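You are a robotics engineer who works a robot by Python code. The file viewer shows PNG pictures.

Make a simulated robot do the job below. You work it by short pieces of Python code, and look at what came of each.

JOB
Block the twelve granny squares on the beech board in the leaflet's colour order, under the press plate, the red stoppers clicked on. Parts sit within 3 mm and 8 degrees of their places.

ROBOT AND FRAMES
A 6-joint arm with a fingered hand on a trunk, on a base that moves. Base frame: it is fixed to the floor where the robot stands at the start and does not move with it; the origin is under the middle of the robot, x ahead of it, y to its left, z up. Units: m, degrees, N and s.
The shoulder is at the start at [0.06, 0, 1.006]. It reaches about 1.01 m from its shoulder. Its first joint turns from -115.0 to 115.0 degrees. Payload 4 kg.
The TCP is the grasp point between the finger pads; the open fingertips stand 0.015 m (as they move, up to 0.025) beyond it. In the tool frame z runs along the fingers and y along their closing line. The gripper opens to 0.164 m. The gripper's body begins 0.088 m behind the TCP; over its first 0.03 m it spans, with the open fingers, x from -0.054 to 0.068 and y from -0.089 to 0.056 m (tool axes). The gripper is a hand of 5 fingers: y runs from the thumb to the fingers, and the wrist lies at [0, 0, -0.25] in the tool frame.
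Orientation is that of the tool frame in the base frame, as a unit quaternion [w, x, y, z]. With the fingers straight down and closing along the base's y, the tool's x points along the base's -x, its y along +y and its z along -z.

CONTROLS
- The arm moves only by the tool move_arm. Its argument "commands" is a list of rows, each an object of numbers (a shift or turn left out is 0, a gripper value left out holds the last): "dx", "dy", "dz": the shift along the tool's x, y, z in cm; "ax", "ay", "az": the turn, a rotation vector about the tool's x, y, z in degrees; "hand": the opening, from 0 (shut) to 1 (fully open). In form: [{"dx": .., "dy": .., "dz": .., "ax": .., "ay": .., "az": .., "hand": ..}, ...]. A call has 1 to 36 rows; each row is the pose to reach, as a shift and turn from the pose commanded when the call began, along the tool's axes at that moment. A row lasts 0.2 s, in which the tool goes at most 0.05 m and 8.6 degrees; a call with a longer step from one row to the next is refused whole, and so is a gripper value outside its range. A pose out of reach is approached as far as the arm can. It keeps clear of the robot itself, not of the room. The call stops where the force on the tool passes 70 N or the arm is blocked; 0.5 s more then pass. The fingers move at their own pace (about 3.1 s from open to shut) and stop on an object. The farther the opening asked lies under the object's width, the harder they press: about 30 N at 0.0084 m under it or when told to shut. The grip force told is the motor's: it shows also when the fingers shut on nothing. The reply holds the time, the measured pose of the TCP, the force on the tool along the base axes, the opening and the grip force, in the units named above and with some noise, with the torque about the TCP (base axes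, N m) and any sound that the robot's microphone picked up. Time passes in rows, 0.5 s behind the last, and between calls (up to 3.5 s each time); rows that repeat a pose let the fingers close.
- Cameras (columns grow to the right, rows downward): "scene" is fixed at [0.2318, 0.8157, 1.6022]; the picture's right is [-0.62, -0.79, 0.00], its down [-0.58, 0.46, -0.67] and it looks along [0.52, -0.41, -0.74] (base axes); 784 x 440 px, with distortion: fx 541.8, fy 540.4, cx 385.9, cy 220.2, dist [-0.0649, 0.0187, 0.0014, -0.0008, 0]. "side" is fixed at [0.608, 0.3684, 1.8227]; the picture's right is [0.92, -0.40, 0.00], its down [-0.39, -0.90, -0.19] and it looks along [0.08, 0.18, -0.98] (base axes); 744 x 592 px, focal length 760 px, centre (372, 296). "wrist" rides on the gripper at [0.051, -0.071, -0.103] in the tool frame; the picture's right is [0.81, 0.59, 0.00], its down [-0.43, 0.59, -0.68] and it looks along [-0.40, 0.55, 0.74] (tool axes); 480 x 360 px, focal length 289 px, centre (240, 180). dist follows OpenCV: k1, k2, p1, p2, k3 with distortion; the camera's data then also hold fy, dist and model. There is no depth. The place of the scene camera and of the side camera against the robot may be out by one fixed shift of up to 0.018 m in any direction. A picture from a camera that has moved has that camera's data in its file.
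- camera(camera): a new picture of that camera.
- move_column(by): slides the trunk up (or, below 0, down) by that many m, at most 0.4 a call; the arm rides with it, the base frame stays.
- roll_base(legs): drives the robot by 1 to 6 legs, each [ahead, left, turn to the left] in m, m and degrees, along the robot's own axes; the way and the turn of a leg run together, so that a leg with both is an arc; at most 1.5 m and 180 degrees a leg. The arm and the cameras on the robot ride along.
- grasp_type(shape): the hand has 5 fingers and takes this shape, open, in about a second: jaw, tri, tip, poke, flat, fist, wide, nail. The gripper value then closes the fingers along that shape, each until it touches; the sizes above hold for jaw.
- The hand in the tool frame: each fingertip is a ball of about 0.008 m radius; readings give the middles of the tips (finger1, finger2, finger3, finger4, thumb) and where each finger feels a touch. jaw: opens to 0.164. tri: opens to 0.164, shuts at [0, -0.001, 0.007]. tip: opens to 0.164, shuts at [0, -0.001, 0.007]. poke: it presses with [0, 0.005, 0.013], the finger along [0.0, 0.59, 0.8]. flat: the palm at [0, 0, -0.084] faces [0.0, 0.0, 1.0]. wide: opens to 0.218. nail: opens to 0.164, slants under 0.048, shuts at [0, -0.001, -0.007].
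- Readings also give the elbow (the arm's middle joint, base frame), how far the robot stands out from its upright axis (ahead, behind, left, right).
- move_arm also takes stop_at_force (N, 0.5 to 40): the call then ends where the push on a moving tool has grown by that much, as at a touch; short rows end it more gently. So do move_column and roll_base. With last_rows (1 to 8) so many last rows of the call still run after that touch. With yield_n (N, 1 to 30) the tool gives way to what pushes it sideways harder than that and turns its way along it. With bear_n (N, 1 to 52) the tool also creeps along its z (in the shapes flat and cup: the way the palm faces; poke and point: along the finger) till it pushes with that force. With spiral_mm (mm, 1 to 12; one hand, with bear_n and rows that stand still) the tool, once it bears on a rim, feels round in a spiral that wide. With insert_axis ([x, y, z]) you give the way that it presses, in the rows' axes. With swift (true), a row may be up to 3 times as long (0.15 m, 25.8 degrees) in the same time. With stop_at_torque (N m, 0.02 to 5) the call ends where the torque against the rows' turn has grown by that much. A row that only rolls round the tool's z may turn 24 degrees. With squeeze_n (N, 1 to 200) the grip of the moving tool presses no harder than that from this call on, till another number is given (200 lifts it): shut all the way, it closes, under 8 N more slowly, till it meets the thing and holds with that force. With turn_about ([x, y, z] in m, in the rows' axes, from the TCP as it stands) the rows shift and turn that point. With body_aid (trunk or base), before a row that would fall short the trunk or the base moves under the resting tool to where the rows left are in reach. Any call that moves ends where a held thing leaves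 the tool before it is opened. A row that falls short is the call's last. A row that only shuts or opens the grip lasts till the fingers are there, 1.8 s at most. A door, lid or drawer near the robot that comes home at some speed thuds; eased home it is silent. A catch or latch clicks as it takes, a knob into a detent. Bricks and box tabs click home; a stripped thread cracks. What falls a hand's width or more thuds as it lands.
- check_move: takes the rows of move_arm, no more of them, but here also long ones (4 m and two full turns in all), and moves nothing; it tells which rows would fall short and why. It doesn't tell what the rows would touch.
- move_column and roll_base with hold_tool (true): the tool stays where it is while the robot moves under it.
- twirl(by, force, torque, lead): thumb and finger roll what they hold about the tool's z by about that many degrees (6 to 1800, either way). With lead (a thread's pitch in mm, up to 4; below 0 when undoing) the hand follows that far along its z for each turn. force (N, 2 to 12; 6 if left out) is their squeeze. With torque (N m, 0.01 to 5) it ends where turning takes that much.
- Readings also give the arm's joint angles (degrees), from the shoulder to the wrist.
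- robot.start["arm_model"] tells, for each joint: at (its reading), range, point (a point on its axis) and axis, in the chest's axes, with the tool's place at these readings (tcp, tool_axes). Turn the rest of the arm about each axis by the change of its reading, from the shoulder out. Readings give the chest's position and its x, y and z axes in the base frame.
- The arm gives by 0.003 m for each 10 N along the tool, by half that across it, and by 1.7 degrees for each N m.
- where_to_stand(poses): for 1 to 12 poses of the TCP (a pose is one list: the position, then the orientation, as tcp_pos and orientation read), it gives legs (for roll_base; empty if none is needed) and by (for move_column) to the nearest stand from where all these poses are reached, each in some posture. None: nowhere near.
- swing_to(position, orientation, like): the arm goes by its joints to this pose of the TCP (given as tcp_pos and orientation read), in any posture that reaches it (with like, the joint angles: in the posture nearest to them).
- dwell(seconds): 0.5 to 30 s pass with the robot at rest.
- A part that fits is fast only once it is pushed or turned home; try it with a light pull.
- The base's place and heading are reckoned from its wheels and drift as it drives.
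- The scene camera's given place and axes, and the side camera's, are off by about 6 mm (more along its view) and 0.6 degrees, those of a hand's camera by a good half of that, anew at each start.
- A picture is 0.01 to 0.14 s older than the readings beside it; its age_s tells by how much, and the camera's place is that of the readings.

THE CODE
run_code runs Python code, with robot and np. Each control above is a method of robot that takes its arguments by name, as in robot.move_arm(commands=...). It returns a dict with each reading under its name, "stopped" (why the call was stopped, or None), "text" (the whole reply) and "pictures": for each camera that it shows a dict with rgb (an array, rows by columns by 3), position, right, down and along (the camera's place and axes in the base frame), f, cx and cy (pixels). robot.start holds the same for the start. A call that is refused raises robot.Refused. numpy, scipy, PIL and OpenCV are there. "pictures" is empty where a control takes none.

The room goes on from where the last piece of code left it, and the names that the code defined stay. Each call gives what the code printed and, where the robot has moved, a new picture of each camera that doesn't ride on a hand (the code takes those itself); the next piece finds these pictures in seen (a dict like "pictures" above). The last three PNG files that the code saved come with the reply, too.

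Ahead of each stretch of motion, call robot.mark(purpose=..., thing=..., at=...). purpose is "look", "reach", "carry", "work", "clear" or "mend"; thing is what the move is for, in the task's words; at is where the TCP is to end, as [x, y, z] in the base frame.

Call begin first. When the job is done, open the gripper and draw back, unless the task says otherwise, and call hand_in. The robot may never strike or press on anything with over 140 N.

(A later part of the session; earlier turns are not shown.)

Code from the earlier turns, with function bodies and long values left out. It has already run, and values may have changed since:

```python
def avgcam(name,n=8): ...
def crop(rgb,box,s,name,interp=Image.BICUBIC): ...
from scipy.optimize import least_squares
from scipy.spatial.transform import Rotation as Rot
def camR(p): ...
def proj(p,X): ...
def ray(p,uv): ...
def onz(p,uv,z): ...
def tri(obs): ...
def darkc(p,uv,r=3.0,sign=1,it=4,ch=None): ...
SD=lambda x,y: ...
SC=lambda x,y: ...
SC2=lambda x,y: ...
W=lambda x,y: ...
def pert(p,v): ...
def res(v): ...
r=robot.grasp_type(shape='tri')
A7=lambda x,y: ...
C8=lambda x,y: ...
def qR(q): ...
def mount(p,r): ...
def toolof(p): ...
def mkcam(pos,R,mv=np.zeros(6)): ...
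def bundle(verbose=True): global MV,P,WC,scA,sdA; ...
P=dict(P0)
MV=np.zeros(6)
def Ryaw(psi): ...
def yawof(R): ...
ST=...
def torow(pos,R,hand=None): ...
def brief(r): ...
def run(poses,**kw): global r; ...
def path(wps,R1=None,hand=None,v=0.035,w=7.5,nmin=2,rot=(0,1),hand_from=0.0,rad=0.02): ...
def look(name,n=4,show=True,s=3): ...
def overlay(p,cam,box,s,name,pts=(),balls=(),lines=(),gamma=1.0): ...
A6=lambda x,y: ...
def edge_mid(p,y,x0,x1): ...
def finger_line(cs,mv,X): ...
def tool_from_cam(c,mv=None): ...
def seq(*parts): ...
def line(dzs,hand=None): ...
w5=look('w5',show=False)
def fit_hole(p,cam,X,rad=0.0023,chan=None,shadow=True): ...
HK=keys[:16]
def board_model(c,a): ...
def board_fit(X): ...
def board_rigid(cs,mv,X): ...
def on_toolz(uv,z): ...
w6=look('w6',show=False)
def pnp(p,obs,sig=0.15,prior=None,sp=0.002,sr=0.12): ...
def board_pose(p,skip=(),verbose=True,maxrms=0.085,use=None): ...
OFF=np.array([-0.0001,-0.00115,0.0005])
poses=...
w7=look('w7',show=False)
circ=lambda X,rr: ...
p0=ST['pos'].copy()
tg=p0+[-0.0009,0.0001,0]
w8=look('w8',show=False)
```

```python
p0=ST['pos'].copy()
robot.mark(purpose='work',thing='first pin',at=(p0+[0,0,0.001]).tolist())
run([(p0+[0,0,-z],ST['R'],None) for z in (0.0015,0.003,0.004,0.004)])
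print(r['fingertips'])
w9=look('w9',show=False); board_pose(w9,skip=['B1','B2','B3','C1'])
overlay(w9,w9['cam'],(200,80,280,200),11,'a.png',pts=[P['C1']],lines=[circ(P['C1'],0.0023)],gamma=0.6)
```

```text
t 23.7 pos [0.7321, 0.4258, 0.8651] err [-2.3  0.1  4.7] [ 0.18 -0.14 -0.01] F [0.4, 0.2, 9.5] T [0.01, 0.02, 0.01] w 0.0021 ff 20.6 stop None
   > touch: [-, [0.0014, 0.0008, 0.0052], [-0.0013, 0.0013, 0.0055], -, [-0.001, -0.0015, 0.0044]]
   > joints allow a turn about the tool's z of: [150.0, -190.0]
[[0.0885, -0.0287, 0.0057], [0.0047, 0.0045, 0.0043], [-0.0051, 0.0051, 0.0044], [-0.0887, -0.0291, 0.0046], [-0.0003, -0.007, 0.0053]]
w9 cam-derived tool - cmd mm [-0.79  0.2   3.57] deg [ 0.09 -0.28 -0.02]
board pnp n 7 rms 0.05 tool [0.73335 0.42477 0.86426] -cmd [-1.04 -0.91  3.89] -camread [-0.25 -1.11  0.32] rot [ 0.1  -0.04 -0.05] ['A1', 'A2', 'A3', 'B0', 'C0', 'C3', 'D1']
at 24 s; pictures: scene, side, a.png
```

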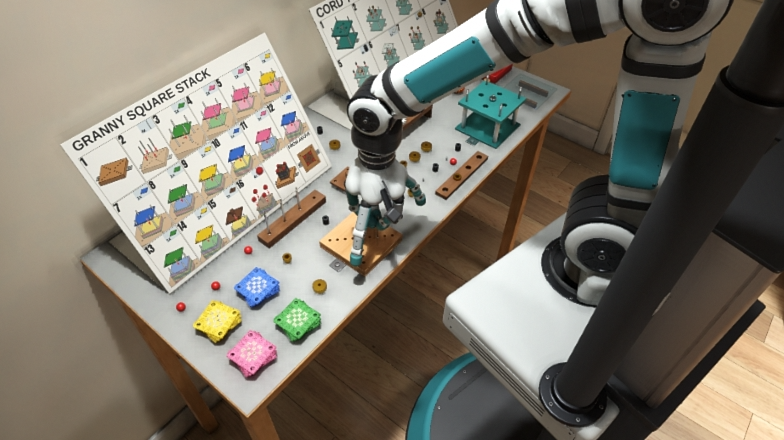

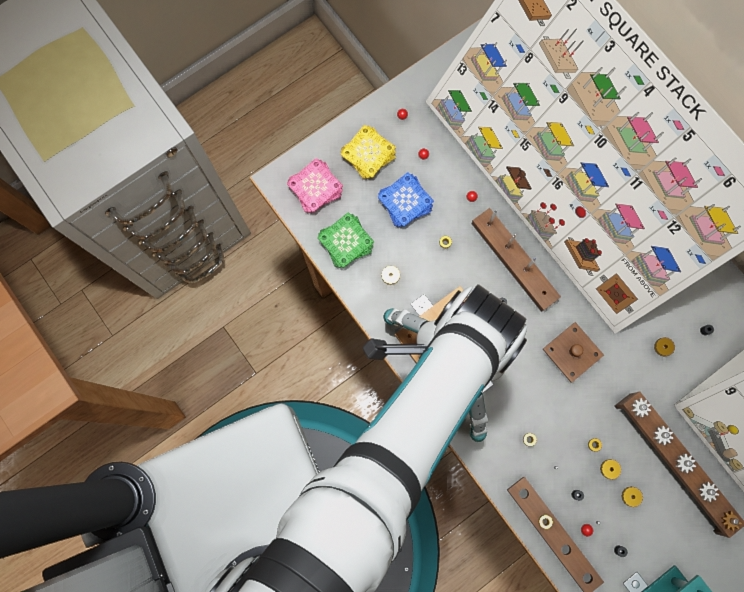

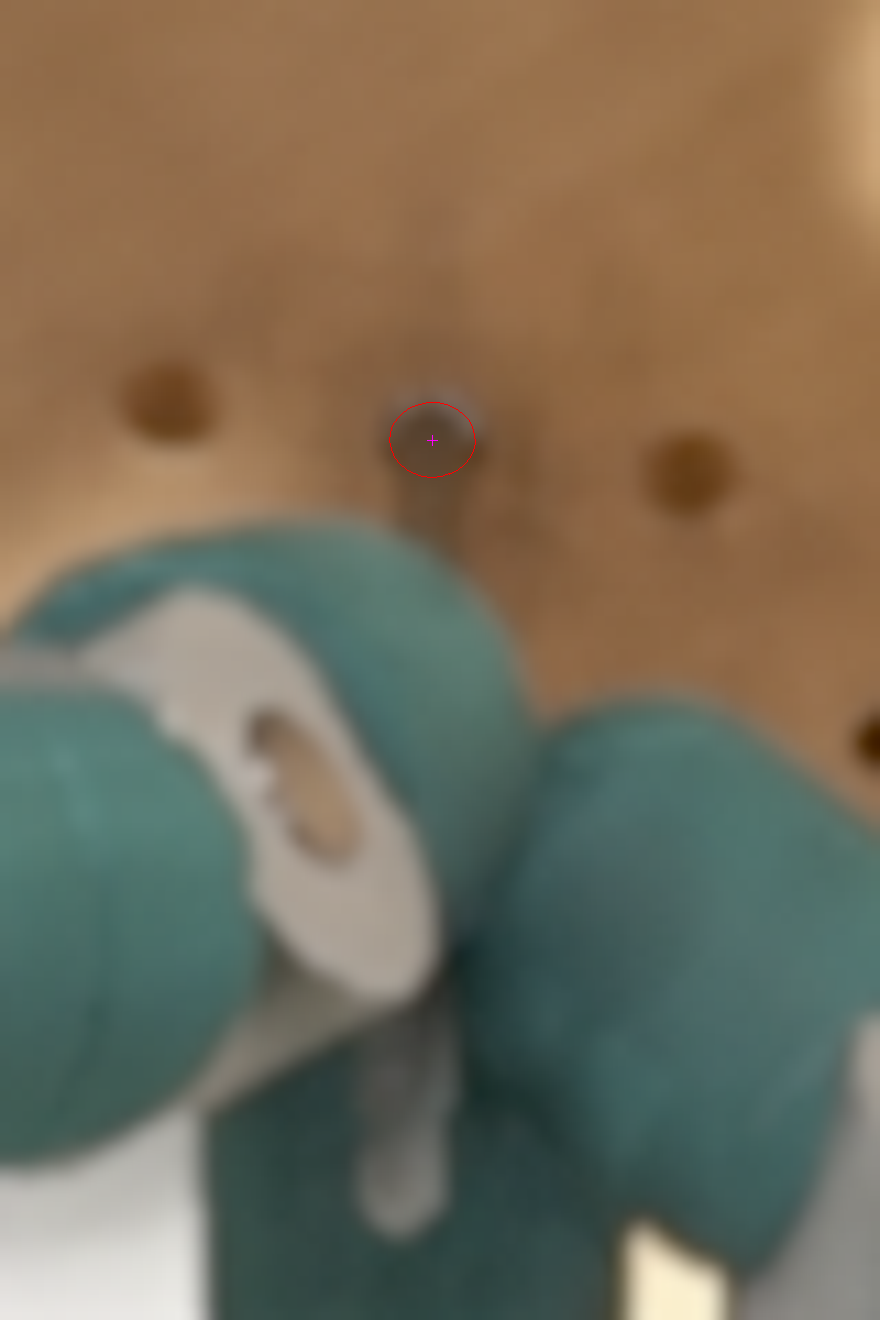

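```python
p0=ST['pos'].copy()
robot.mark(purpose='work',thing='first pin',at=(p0+[0,0,0.0065]).tolist())
run([(p0+[0,0,z],ST['R'],None) for z in (0.003,0.005,0.0065,0.0065,0.0065)])
w10=look('w10',show=False); board_pose(w10,skip=['B1','B2','B3','C1'])
overlay(w10,w10['cam'],(200,80,280,200),11,'a.png',pts=[P['C1']],lines=[circ(P['C1'],0.0023)],gamma=0.6)
```

```text
t 25.2 pos [0.7331, 0.4256, 0.8686] err [-1.3 -0.1  1.7] [ 0.09 -0.07 -0.01] F [0.9, -0.5, -0.1] T [-0.01, -0.01, -0.02] w 0.0016 ff 19.9 stop None
   > mean force: [-0.05, 0.19, 0.1]
   > touch: [-, [0.0011, 0.0007, 0.0052], [-0.0019, 0.0007, 0.0064], -, [-0.0004, -0.0021, 0.0052]]
   > joints allow a turn about the tool's z of: [150.0, -190.0]
w10 cam-derived tool - cmd mm [-0.72 -1.31 -0.14] deg [-0.06 -0.14 -0.12]
board pnp n 7 rms 0.13 tool [0.73307 0.42447 0.86786] -cmd [-1.33 -1.2   0.99] -camread [-0.61  0.11  1.14] rot [ 0.09 -0.03 -0.03] ['A1', 'A2', 'A3', 'B0', 'C0', 'C3', 'D1']
at 25 s; pictures: scene, side, a.png
```

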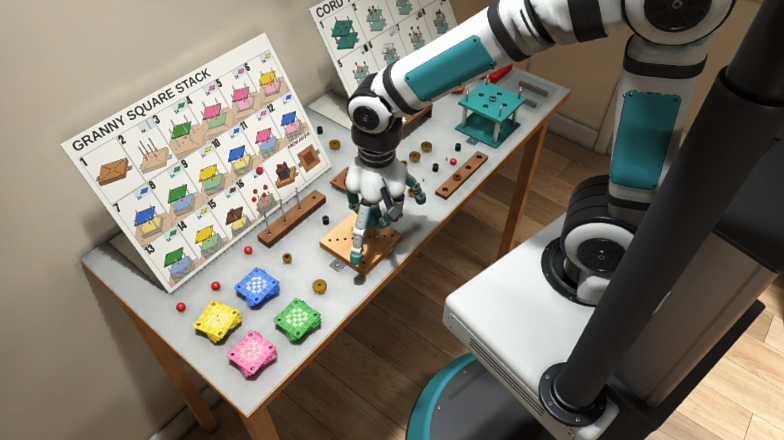

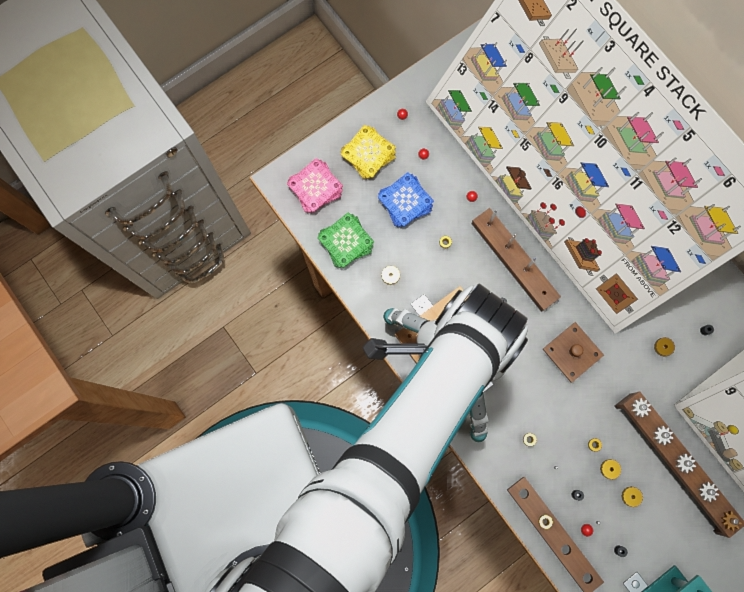

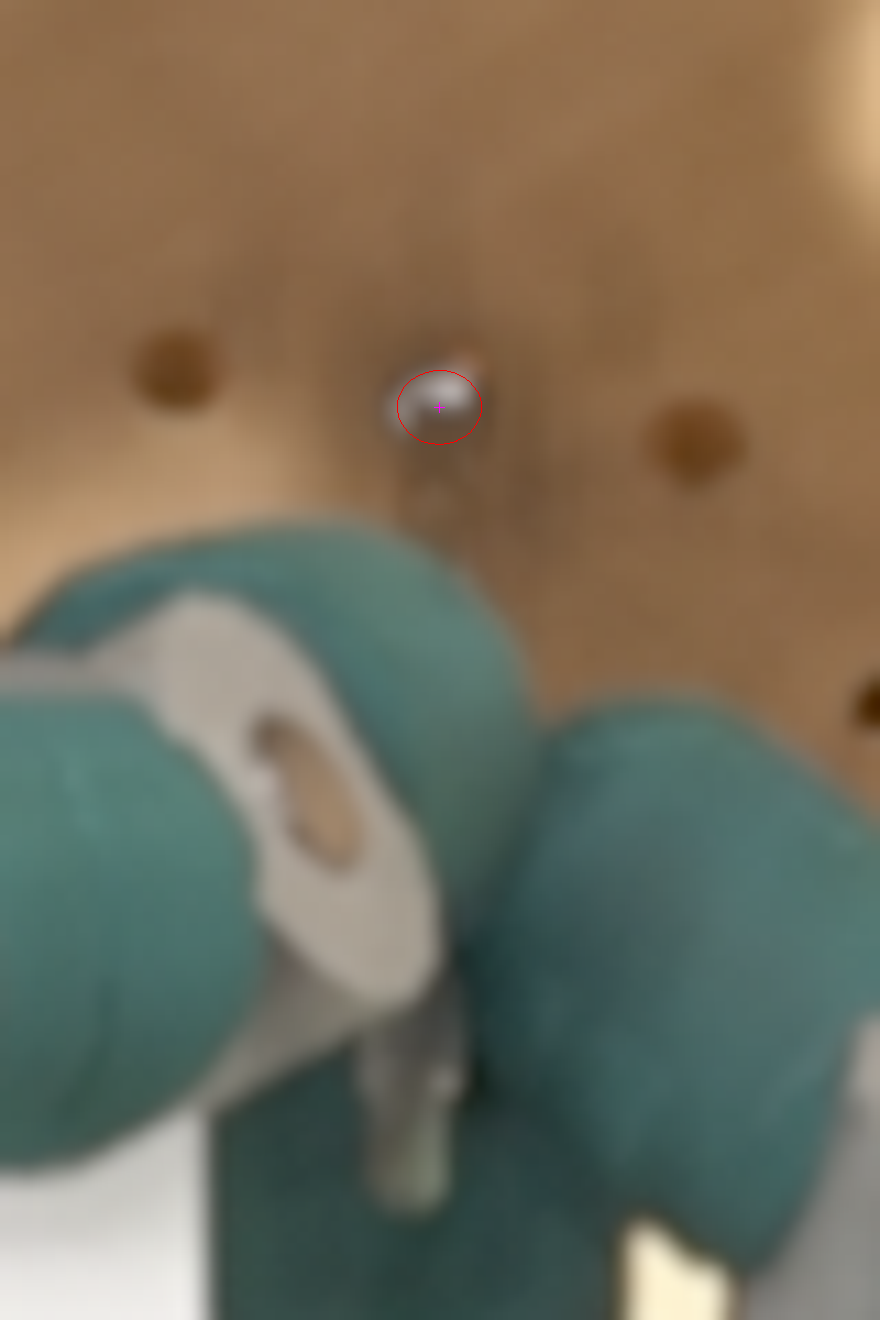

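```python
p0=ST['pos'].copy(); tg=p0+[0.0008,0.0004,0]
robot.mark(purpose='work',thing='first pin',at=(tg+[0,0,-0.004]).tolist())
run([(tg+[0,0,-z],ST['R'],0.0) for z in (0.002,0.0045,0.007,0.009,0.011,0.011)],squeeze_n=200)
print(r['fingertips'])
w11=look('w11',show=False); board_pose(w11,skip=['B1','B2','B3','C1'])
overlay(w11,w11['cam'],(200,80,280,200),11,'a.png',pts=[P['C1']],lines=[circ(P['C1'],0.0023)],gamma=0.6)
```

```text
t 26.9 pos [0.7352, 0.4267, 0.8617] err [0.  0.6 5.8] [ 0.27 -0.22 -0.01] F [-0.6, 0.2, 17.0] T [-0.05, 0.02, 0.02] w 0.0023 ff 30.5 stop None
   > touch: [-, [0.0004, 0.0009, 0.0048], [-0.0023, 0.0017, 0.005], -, [-0.0009, -0.0018, 0.0052]]
   > joints allow a turn about the tool's z of: [150.0, -190.0]
[[0.0885, -0.0287, 0.0057], [0.0049, 0.0043, 0.0052], [-0.0051, 0.0051, 0.0044], [-0.0887, -0.0291, 0.0046], [-0.0007, -0.0058, 0.005]]
w11 cam-derived tool - cmd mm [-0.5   0.28  5.89] deg [ 0.04 -0.28 -0.19]
board pnp n 8 rms 0.1 tool [0.73451 0.42606 0.86353] -cmd [-0.69 -0.02  7.66] -camread [-0.18 -0.29  1.77] rot [ 0.09 -0.04 -0.05] ['A0', 'A1', 'A2', 'A3', 'B0', 'C0', 'D0', 'D1']
at 27 s; pictures: scene, side, a.png
```

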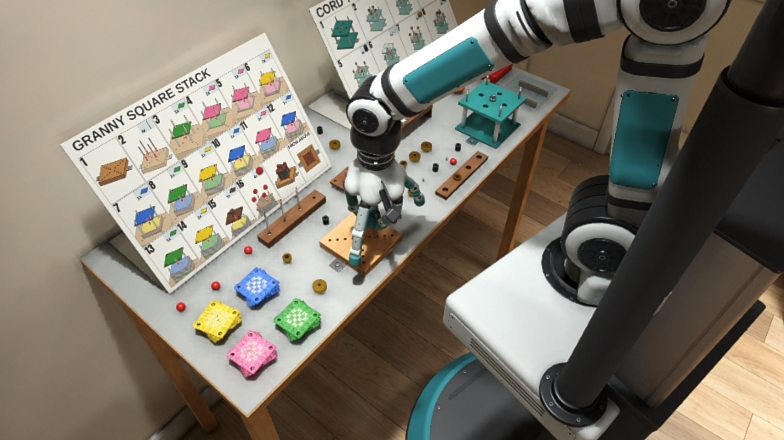

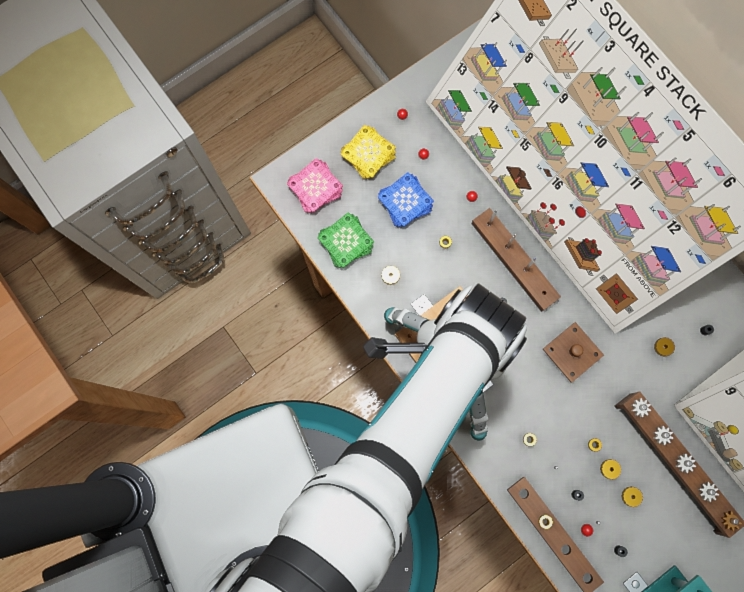

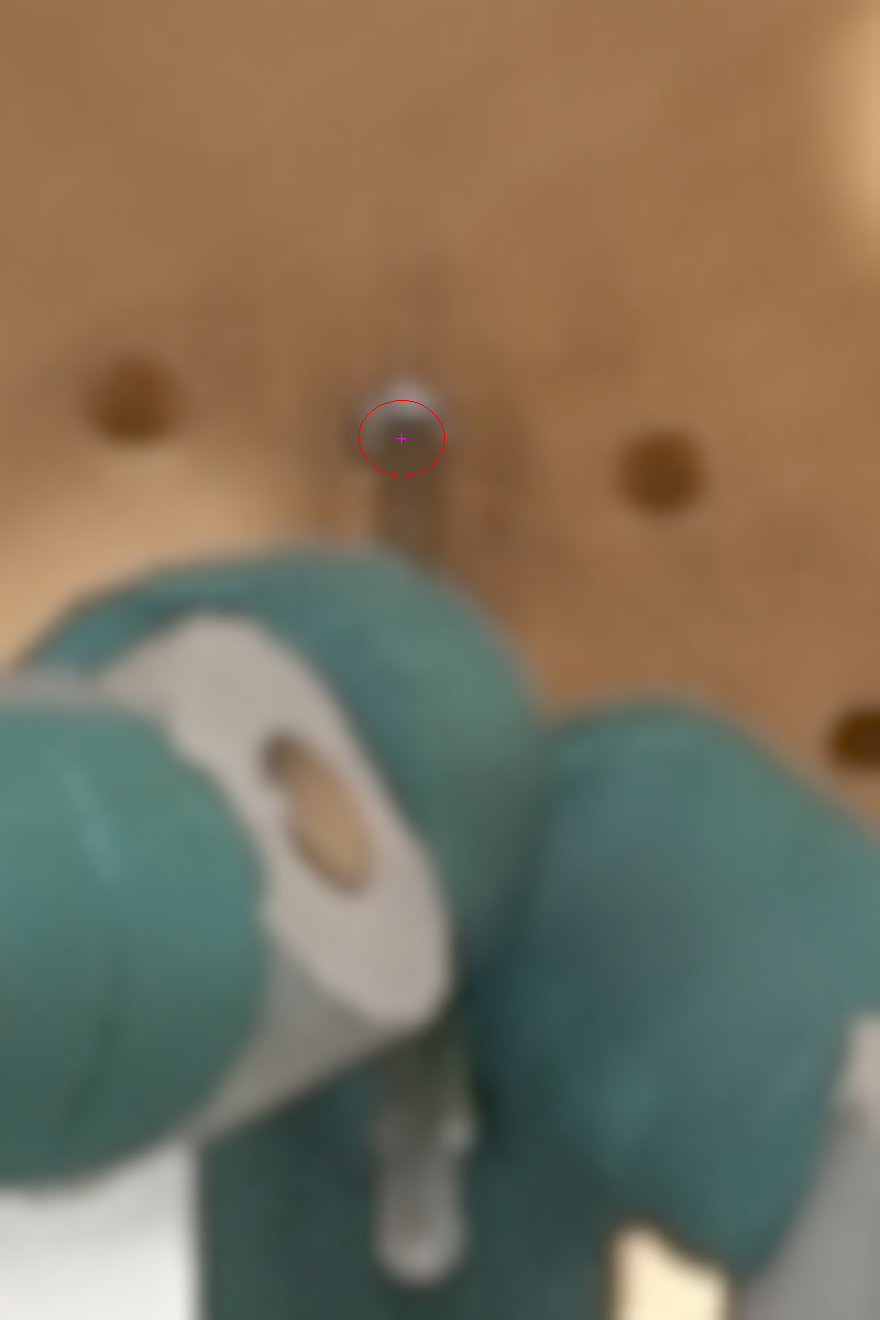

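```python
p0=ST['pos'].copy(); tg=p0+[-0.0004,-0.0003,0]
robot.mark(purpose='work',thing='first pin',at=(tg+[0,0,0.0095]).tolist())
run([(tg+[0,0,z],ST['R'],None) for z in (0.004,0.0075,0.0095,0.0095,0.0095)])
w12=look('w12',show=False); board_pose(w12,skip=['B1','B2','B3','C1'])
overlay(w12,w12['cam'],(200,80,280,200),11,'a.png',pts=[P['C1']],lines=[circ(P['C1'],0.0023)],gamma=0.6)
```

```text
t 28.4 pos [0.7341, 0.4259, 0.8654] err [-0.7  0.1  0. ] [ 0.09 -0.07 -0.01] F [-0.3, -0.7, -1.6] T [0.01, -0.02, 0.01] w 0.0019 ff 29.9 stop None
   > mean force: [0.42, 0.15, -0.45]
   > touch: [-, [0.0015, 0.001, 0.0062], [-0.002, 0.0023, 0.0058], -, [-0.0014, -0.0019, 0.0048]]
   > joints allow a turn about the tool's z of: [150.0, -190.0]
w12 cam-derived tool - cmd mm [ 0.24 -0.59  1.01] deg [ 0.06 -0.09 -0.04]
board pnp n 7 rms 0.07 tool [0.73386 0.42539 0.86619] -cmd [-0.93 -0.38  0.82] -camread [-1.17  0.2  -0.19] rot [ 0.06 -0.02 -0.03] ['A1', 'A2', 'A3', 'B0', 'C0', 'C3', 'D1']
at 28 s; pictures: scene, side, a.png
```

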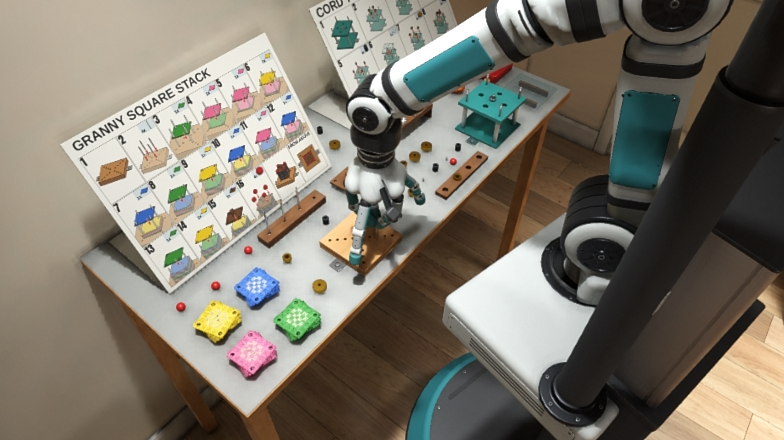

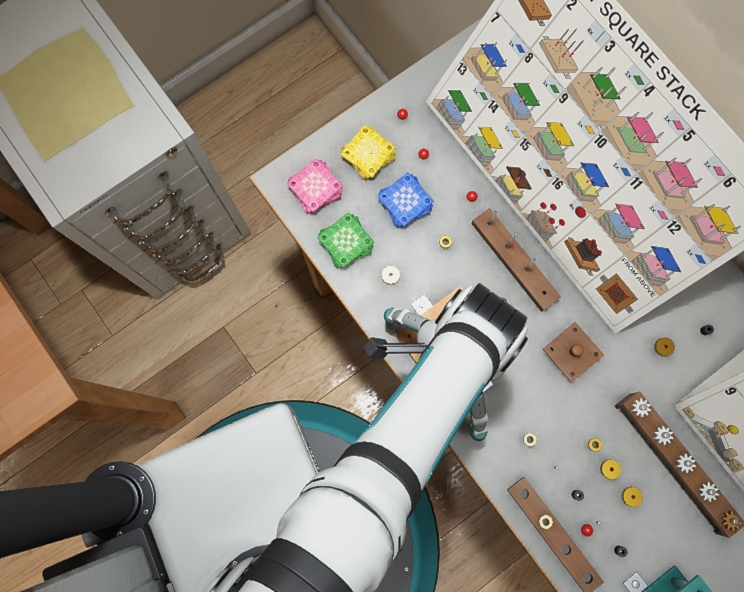

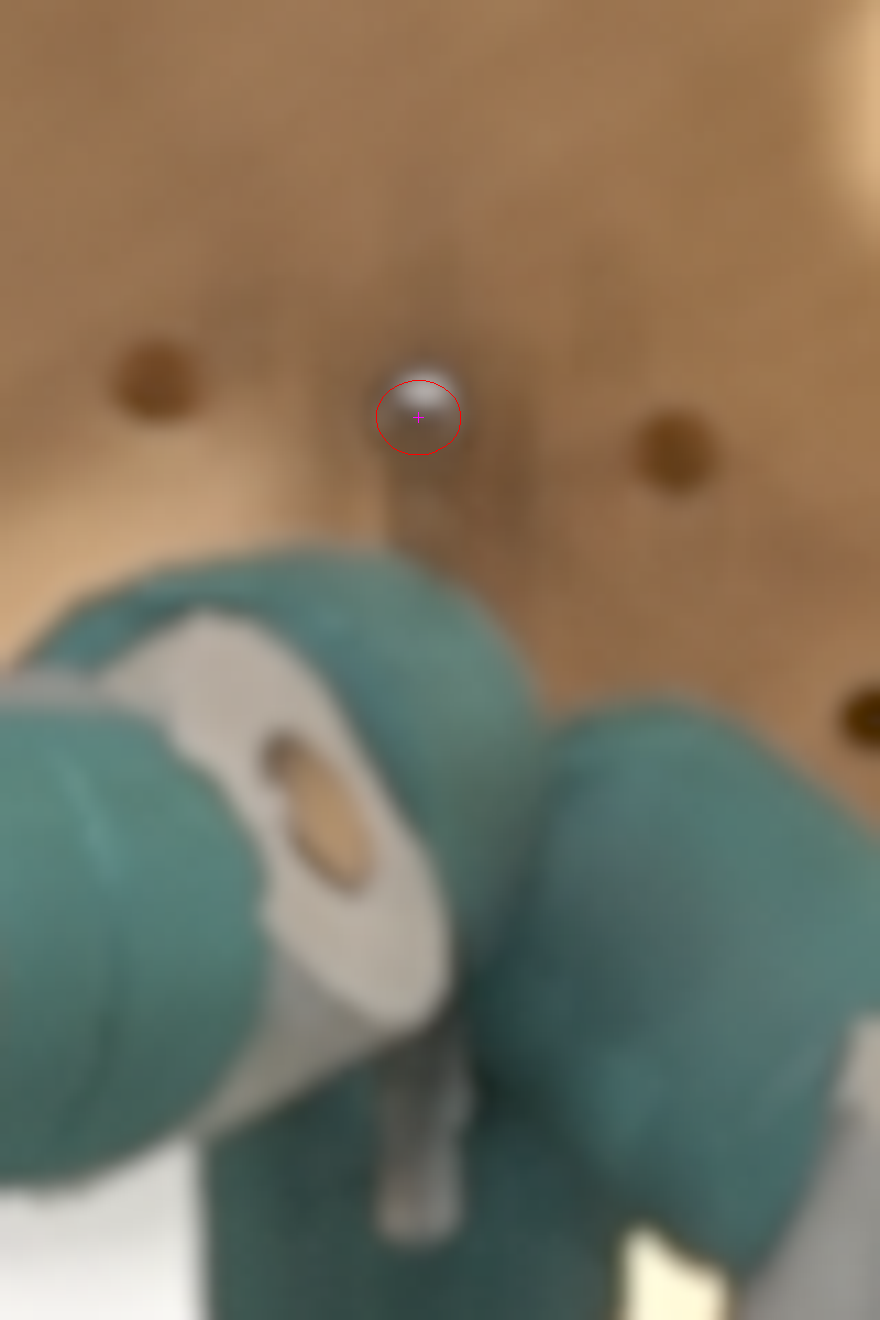

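```python
p0=ST['pos'].copy()
robot.mark(purpose='work',thing='first pin',at=(p0+[0,0,0.0025]).tolist())
run([(p0+[0,0,z],ST['R'],None) for z in (0.0015,0.0025,0.0025)])
w13=look('w13',show=False); board_pose(w13,skip=['B1','B2','B3','C1'])
overlay(w13,w13['cam'],(200,80,280,200),11,'a.png',pts=[P['C1']],lines=[circ(P['C1'],0.0023)],gamma=0.6)
```

```text
t 29.5 pos [0.7347, 0.4268, 0.8683] err [-0.1  1.   0.4] [ 0.25 -0.05 -0.01] F [-0.1, 0.1, -0.1] T [0.0, 0.01, 0.0] w 0.0019 ff 30.0 stop None
   > touch: [-, [0.0015, 0.0007, 0.0055], [-0.0014, 0.0016, 0.0058], -, [-0.0013, -0.0019, 0.0048]]
   > joints allow a turn about the tool's z of: [150.0, -190.0]
w13 cam-derived tool - cmd mm [-0.67 -0.21 -0.48] deg [ 0.1   0.03 -0.04]
board pnp n 7 rms 0.2 tool [0.73453 0.42497 0.86828] -cmd [-0.26 -0.81  0.41] -camread [ 0.41 -0.6   0.89] rot [ 0.1  -0.05 -0.02] ['A1', 'A2', 'A3', 'B0', 'C0', 'C3', 'D1']
at 29 s; pictures: scene, side, a.png
```

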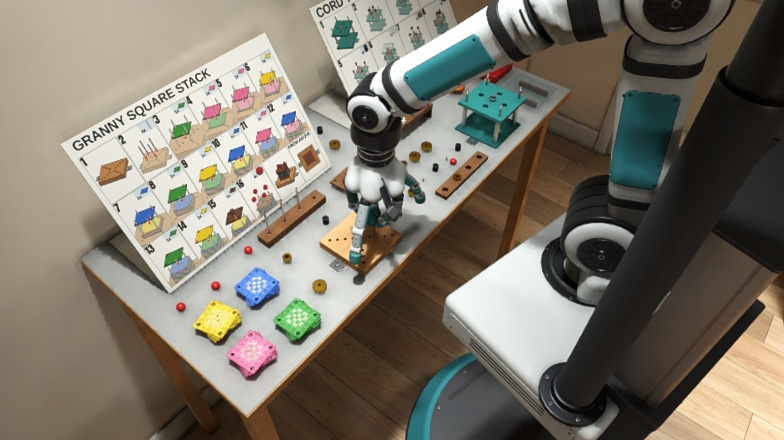

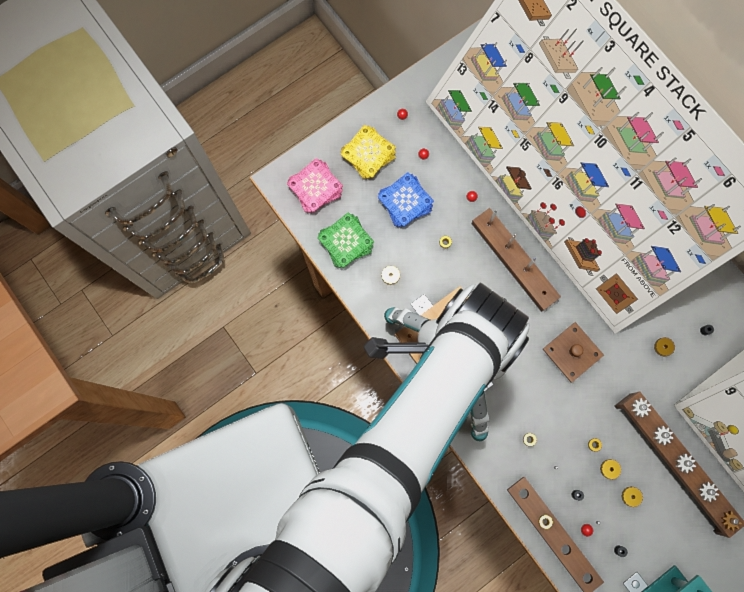

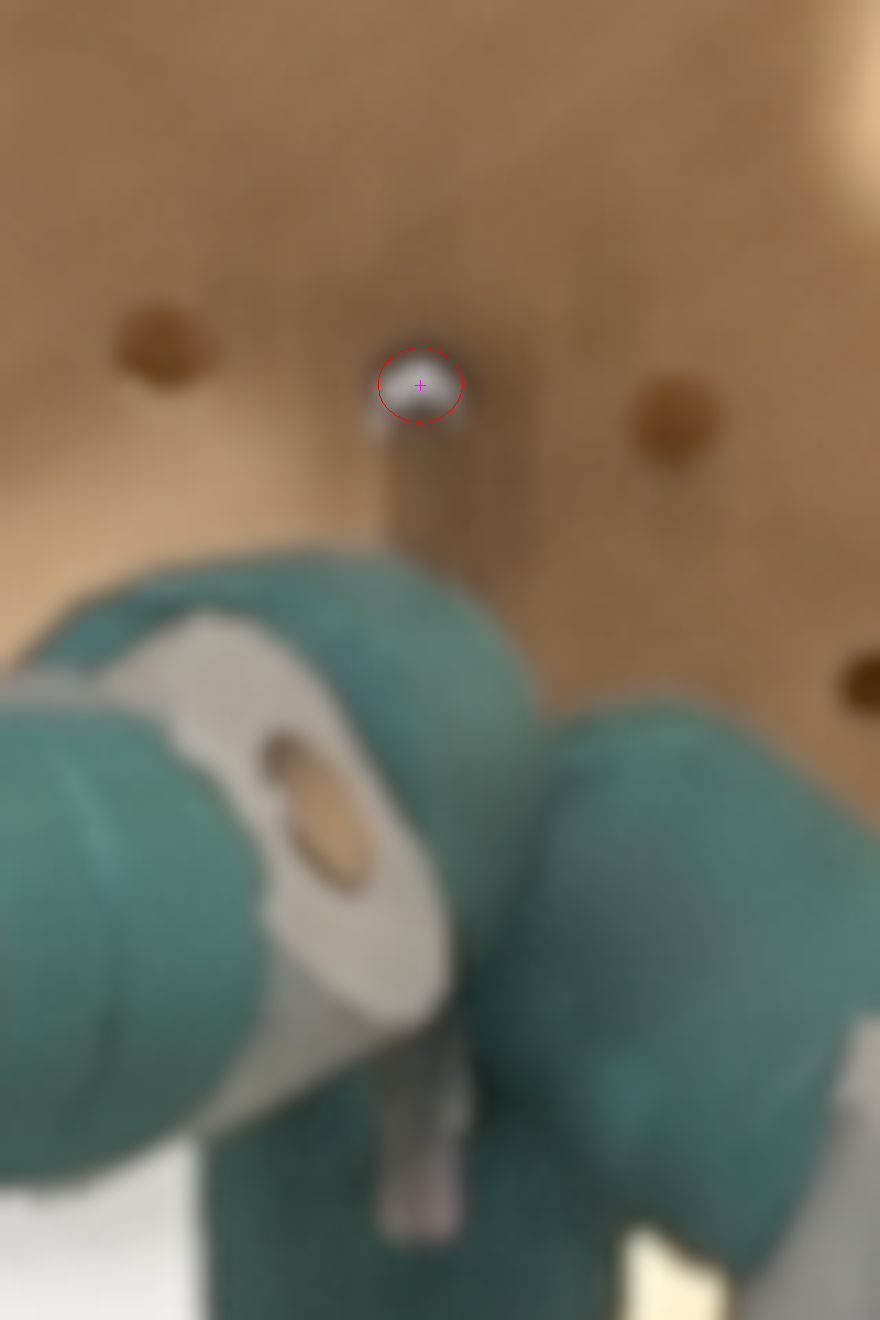

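```python
p0=ST['pos'].copy(); p1=p0+[-0.0006,0,-0.0035]
robot.mark(purpose='clear',thing='first pin',at=p1.tolist())
run([(p0+[-0.0003,0,-0.002],ST['R'],None),(p1,ST['R'],None),(p1,ST['R'],0.14)])
print(r['fingertips'])
OFFH=np.array([0.0001,-0.0012,0.0005])
for k in ['h1','h2','h3','h4','t1','t2','t3','t4']: print(k,np.round(P[k],4))
pin=(P['h3']+P['t3'])/2; tg=np.r_[pin[:2],0.873]-OFFH
robot.mark(purpose='reach',thing='second pin',at=tg.tolist())
run(seq(lambda:path([p1+[0,0,0.052],tg+[0,0,0.045],tg+[0,0,0.022]],v=0.035,rad=0.02),lambda:line([-0.009,-0.016,-0.020,-0.022])))
print(r['fingertips'])
w14=look('w14',show=False); c=mkcam(ST['pos']+OFFH,ST['R'],MV)
overlay(w14,c,(130,0,370,240),6,'a.png',pts=[P[k] for k in ['h2','h3','h4','t2','t3']],gamma=0.7)
sc=avgcam('scene'); crop(sc['rgb'],(310,170,410,280),10,'b.png')
```

```text
t 31.6 pos [0.7335, 0.425, 0.8654] err [-0.7 -0.8  1. ] [ 0.09 -0.07  0.06] F [-0.1, 0.6, -0.8] T [0.03, 0.01, -0.01] w 0.0238 ff 0.1 stop None
   > joints allow a turn about the tool's z of: [150.0, -190.0]
[[0.1091, -0.0352, -0.0075], [0.0115, 0.0149, 0.0053], [-0.0118, 0.0159, 0.0071], [-0.1088, -0.0353, -0.0068], [-0.0003, -0.0204, 0.0061]]
h1 [0.8635 0.5787 0.819 ]
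h2 [0.8722 0.5394 0.8205]
h3 [0.8812 0.5007 0.8199]
h4 [0.89   0.4617 0.8192]
t1 [0.8631 0.5781 0.8796]
t2 [0.8723 0.5393 0.8802]
t3 [0.8809 0.5004 0.8796]
t4 [0.8892 0.4618 0.88  ]
t 34.6 pos [0.88, 0.5016, 0.8732] err [-0.9 -0.2  0.7] [0.16 0.02 0.06] F [1.0, -0.2, 0.3] T [-0.01, -0.02, -0.02] w 0.0238 ff 0.1 stop None
   > joints allow a turn about the tool's z of: [150.0, -180.0]
[[0.1112, -0.0364, -0.0086], [0.0115, 0.0149, 0.0053], [-0.0118, 0.0159, 0.0071], [-0.1114, -0.0367, -0.0098], [-0.0003, -0.0204, 0.0061]]
w14 cam-derived tool - cmd mm [-1.04 -1.38 -0.61] deg [ 0.04  0.05 -0.16]
at 35 s; pictures: scene, side, a.png, b.png
```

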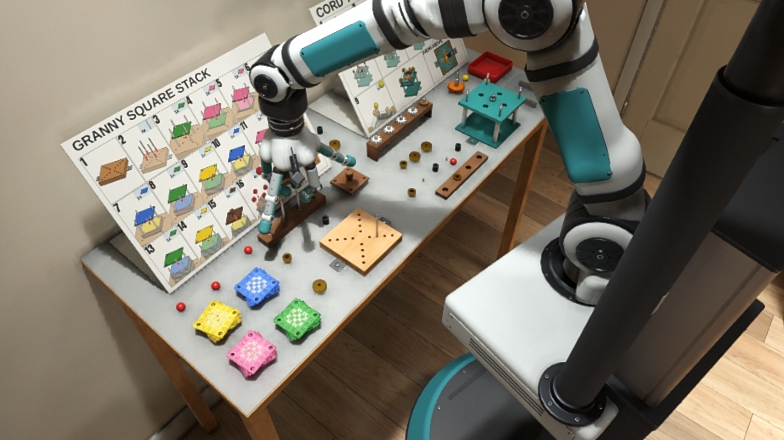

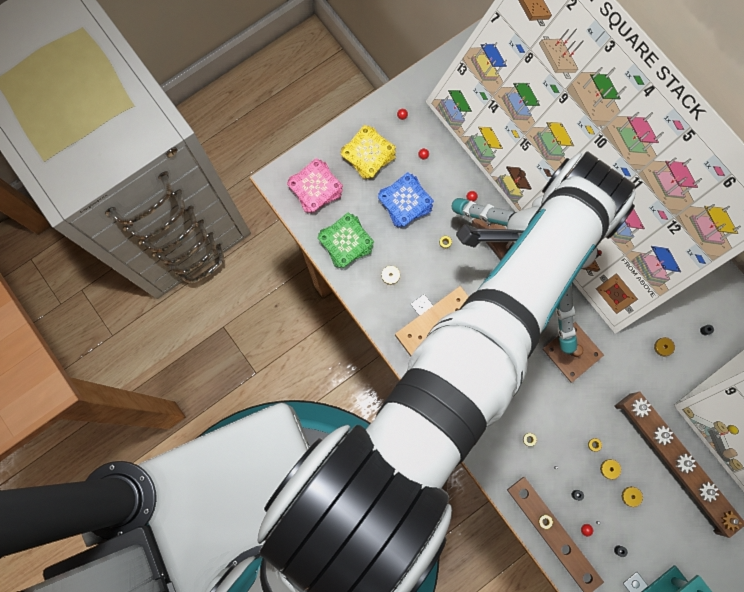

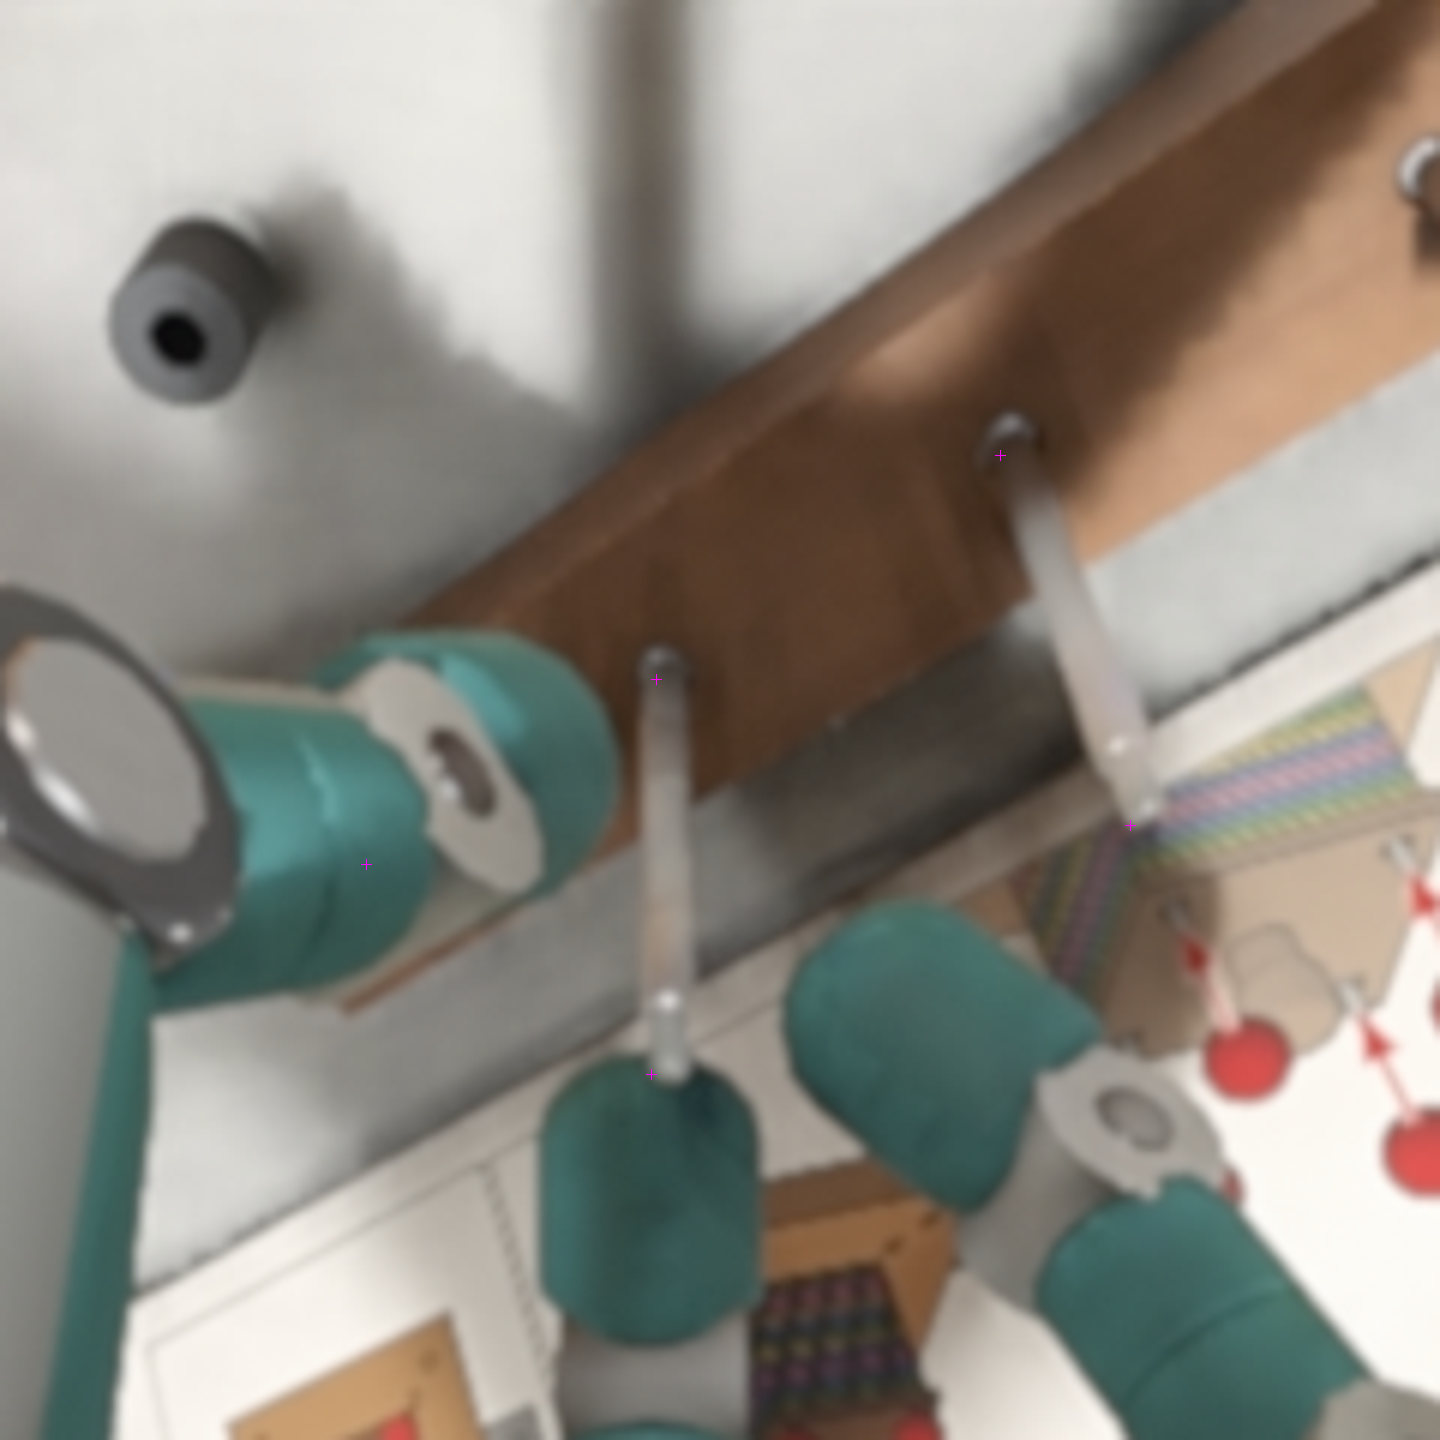

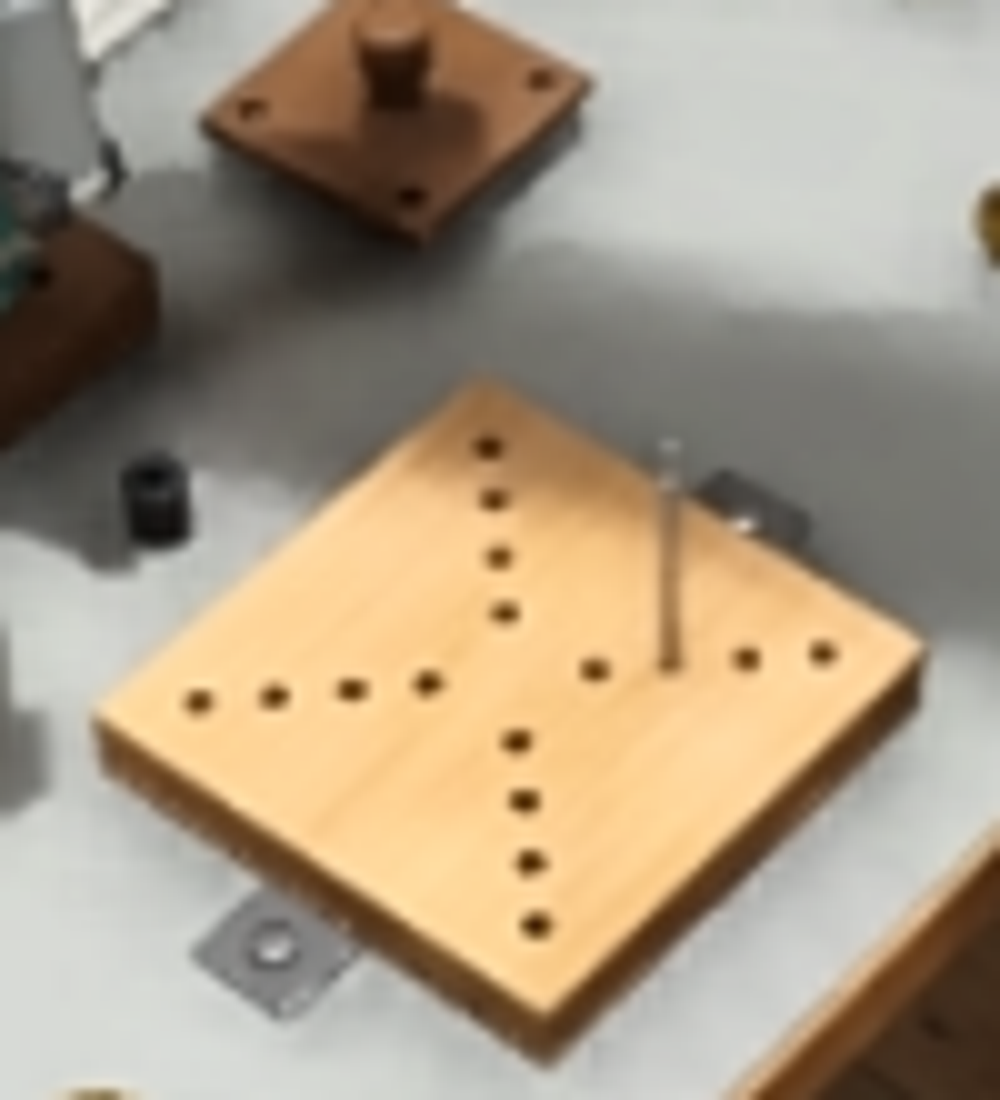

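```python
RIGHT=ST['R']@np.array([0.809,0.588,0]); ALONG=ST['R']@np.array([-0.588,0.809,0])
OFFB=np.array([-0.0006,-0.0008,0.0005])
def grip_pin(name,dr,da):
    tg=ST['pos']+RIGHT*dr+ALONG*da
    robot.mark(purpose='reach',thing=name,at=tg.tolist())
    run([(tg,ST['R'],0.09),(tg,ST['R'],0.0),(tg,ST['R'],0.0)],squeeze_n=20)
def carry_pin(name,k,zc=0.912):
    p0=ST['pos'].copy(); tg=np.r_[P[k][:2],0.889]-OFFB
    robot.mark(purpose='carry',thing=name,at=tg.tolist())
    run(seq(lambda:line([0.004,0.011,0.020,0.028]),lambda:path([np.r_[p0[:2],zc],np.r_[tg[:2],zc],tg+[0,0,0.012]],v=0.03,rad=0.012),lambda:line([-0.005,-0.009,-0.011,-0.012])))
def pin_view(nm,k,skip):
    w=look(nm,show=False); board_pose(w,skip=skip)
    pos,R=w['fit']
    overlay(w,w['cam'],(210,75,270,195),11,'a.png',pts=[P[k]],lines=[circ(P[k],0.0023)],gamma=0.6)
    overlay(w,w['cam'],(222,85,257,125),30,'b.png',pts=[P[k]]+[pos+R@[0,0,z] for z in (0.06,0.065)],lines=[circ(P[k],0.0023)],gamma=0.6)
    print('hole px',proj(w['cam'],P[k]),'hole-tool mm right/along/z',np.round(np.array([(P[k]-pos)@RIGHT,(P[k]-pos)@ALONG,(P[k]-pos)[2]])*1e3,2))
    return w
grip_pin('second pin',0.0009,-0.0004)
w15=look('w15',show=False); overlay(w15,c,(200,80,280,200),11,'c.png',gamma=0.6)
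assert r['text'].count('[',r['text'].find('touch'),r['text'].find('\n',r['text'].find('touch')))>=4
carry_pin('second pin','D1')
w16=pin_view('w16','D1',['C1'])
```

```text
t 36.8 pos [0.8812, 0.5008, 0.8712] err [ 0.3 -1.9 -1.3] [ 0.09 -0.07  0.06] F [1.0, -3.3, 0.5] T [-0.02, -0.01, 0.03] w 0.0 ff 20.2 stop None
   > mean force: [1.02, -3.58, 0.35]
   > joints allow a turn about the tool's z of: [150.0, -190.0]
w15 cam-derived tool - cmd mm [-1.13 -2.83  0.79] deg [-0.04  0.02 -0.11]
Traceback (most recent call last):
  File "code28", line 21, in <module>
    assert r['text'].count('[',r['text'].find('touch'),r['text'].find('\n',r['text'].find('touch')))>=4
           ^^^^^^^^^^^^^^^^^^^^^^^^^^^^^^^^^^^^^^^^^^^^^^^^^^^^^^^^^^^^^^^^^^^^^^^^^^^^^^^^^^^^^^^^^^^^
AssertionError
at 37 s; pictures: scene, side, c.png
```

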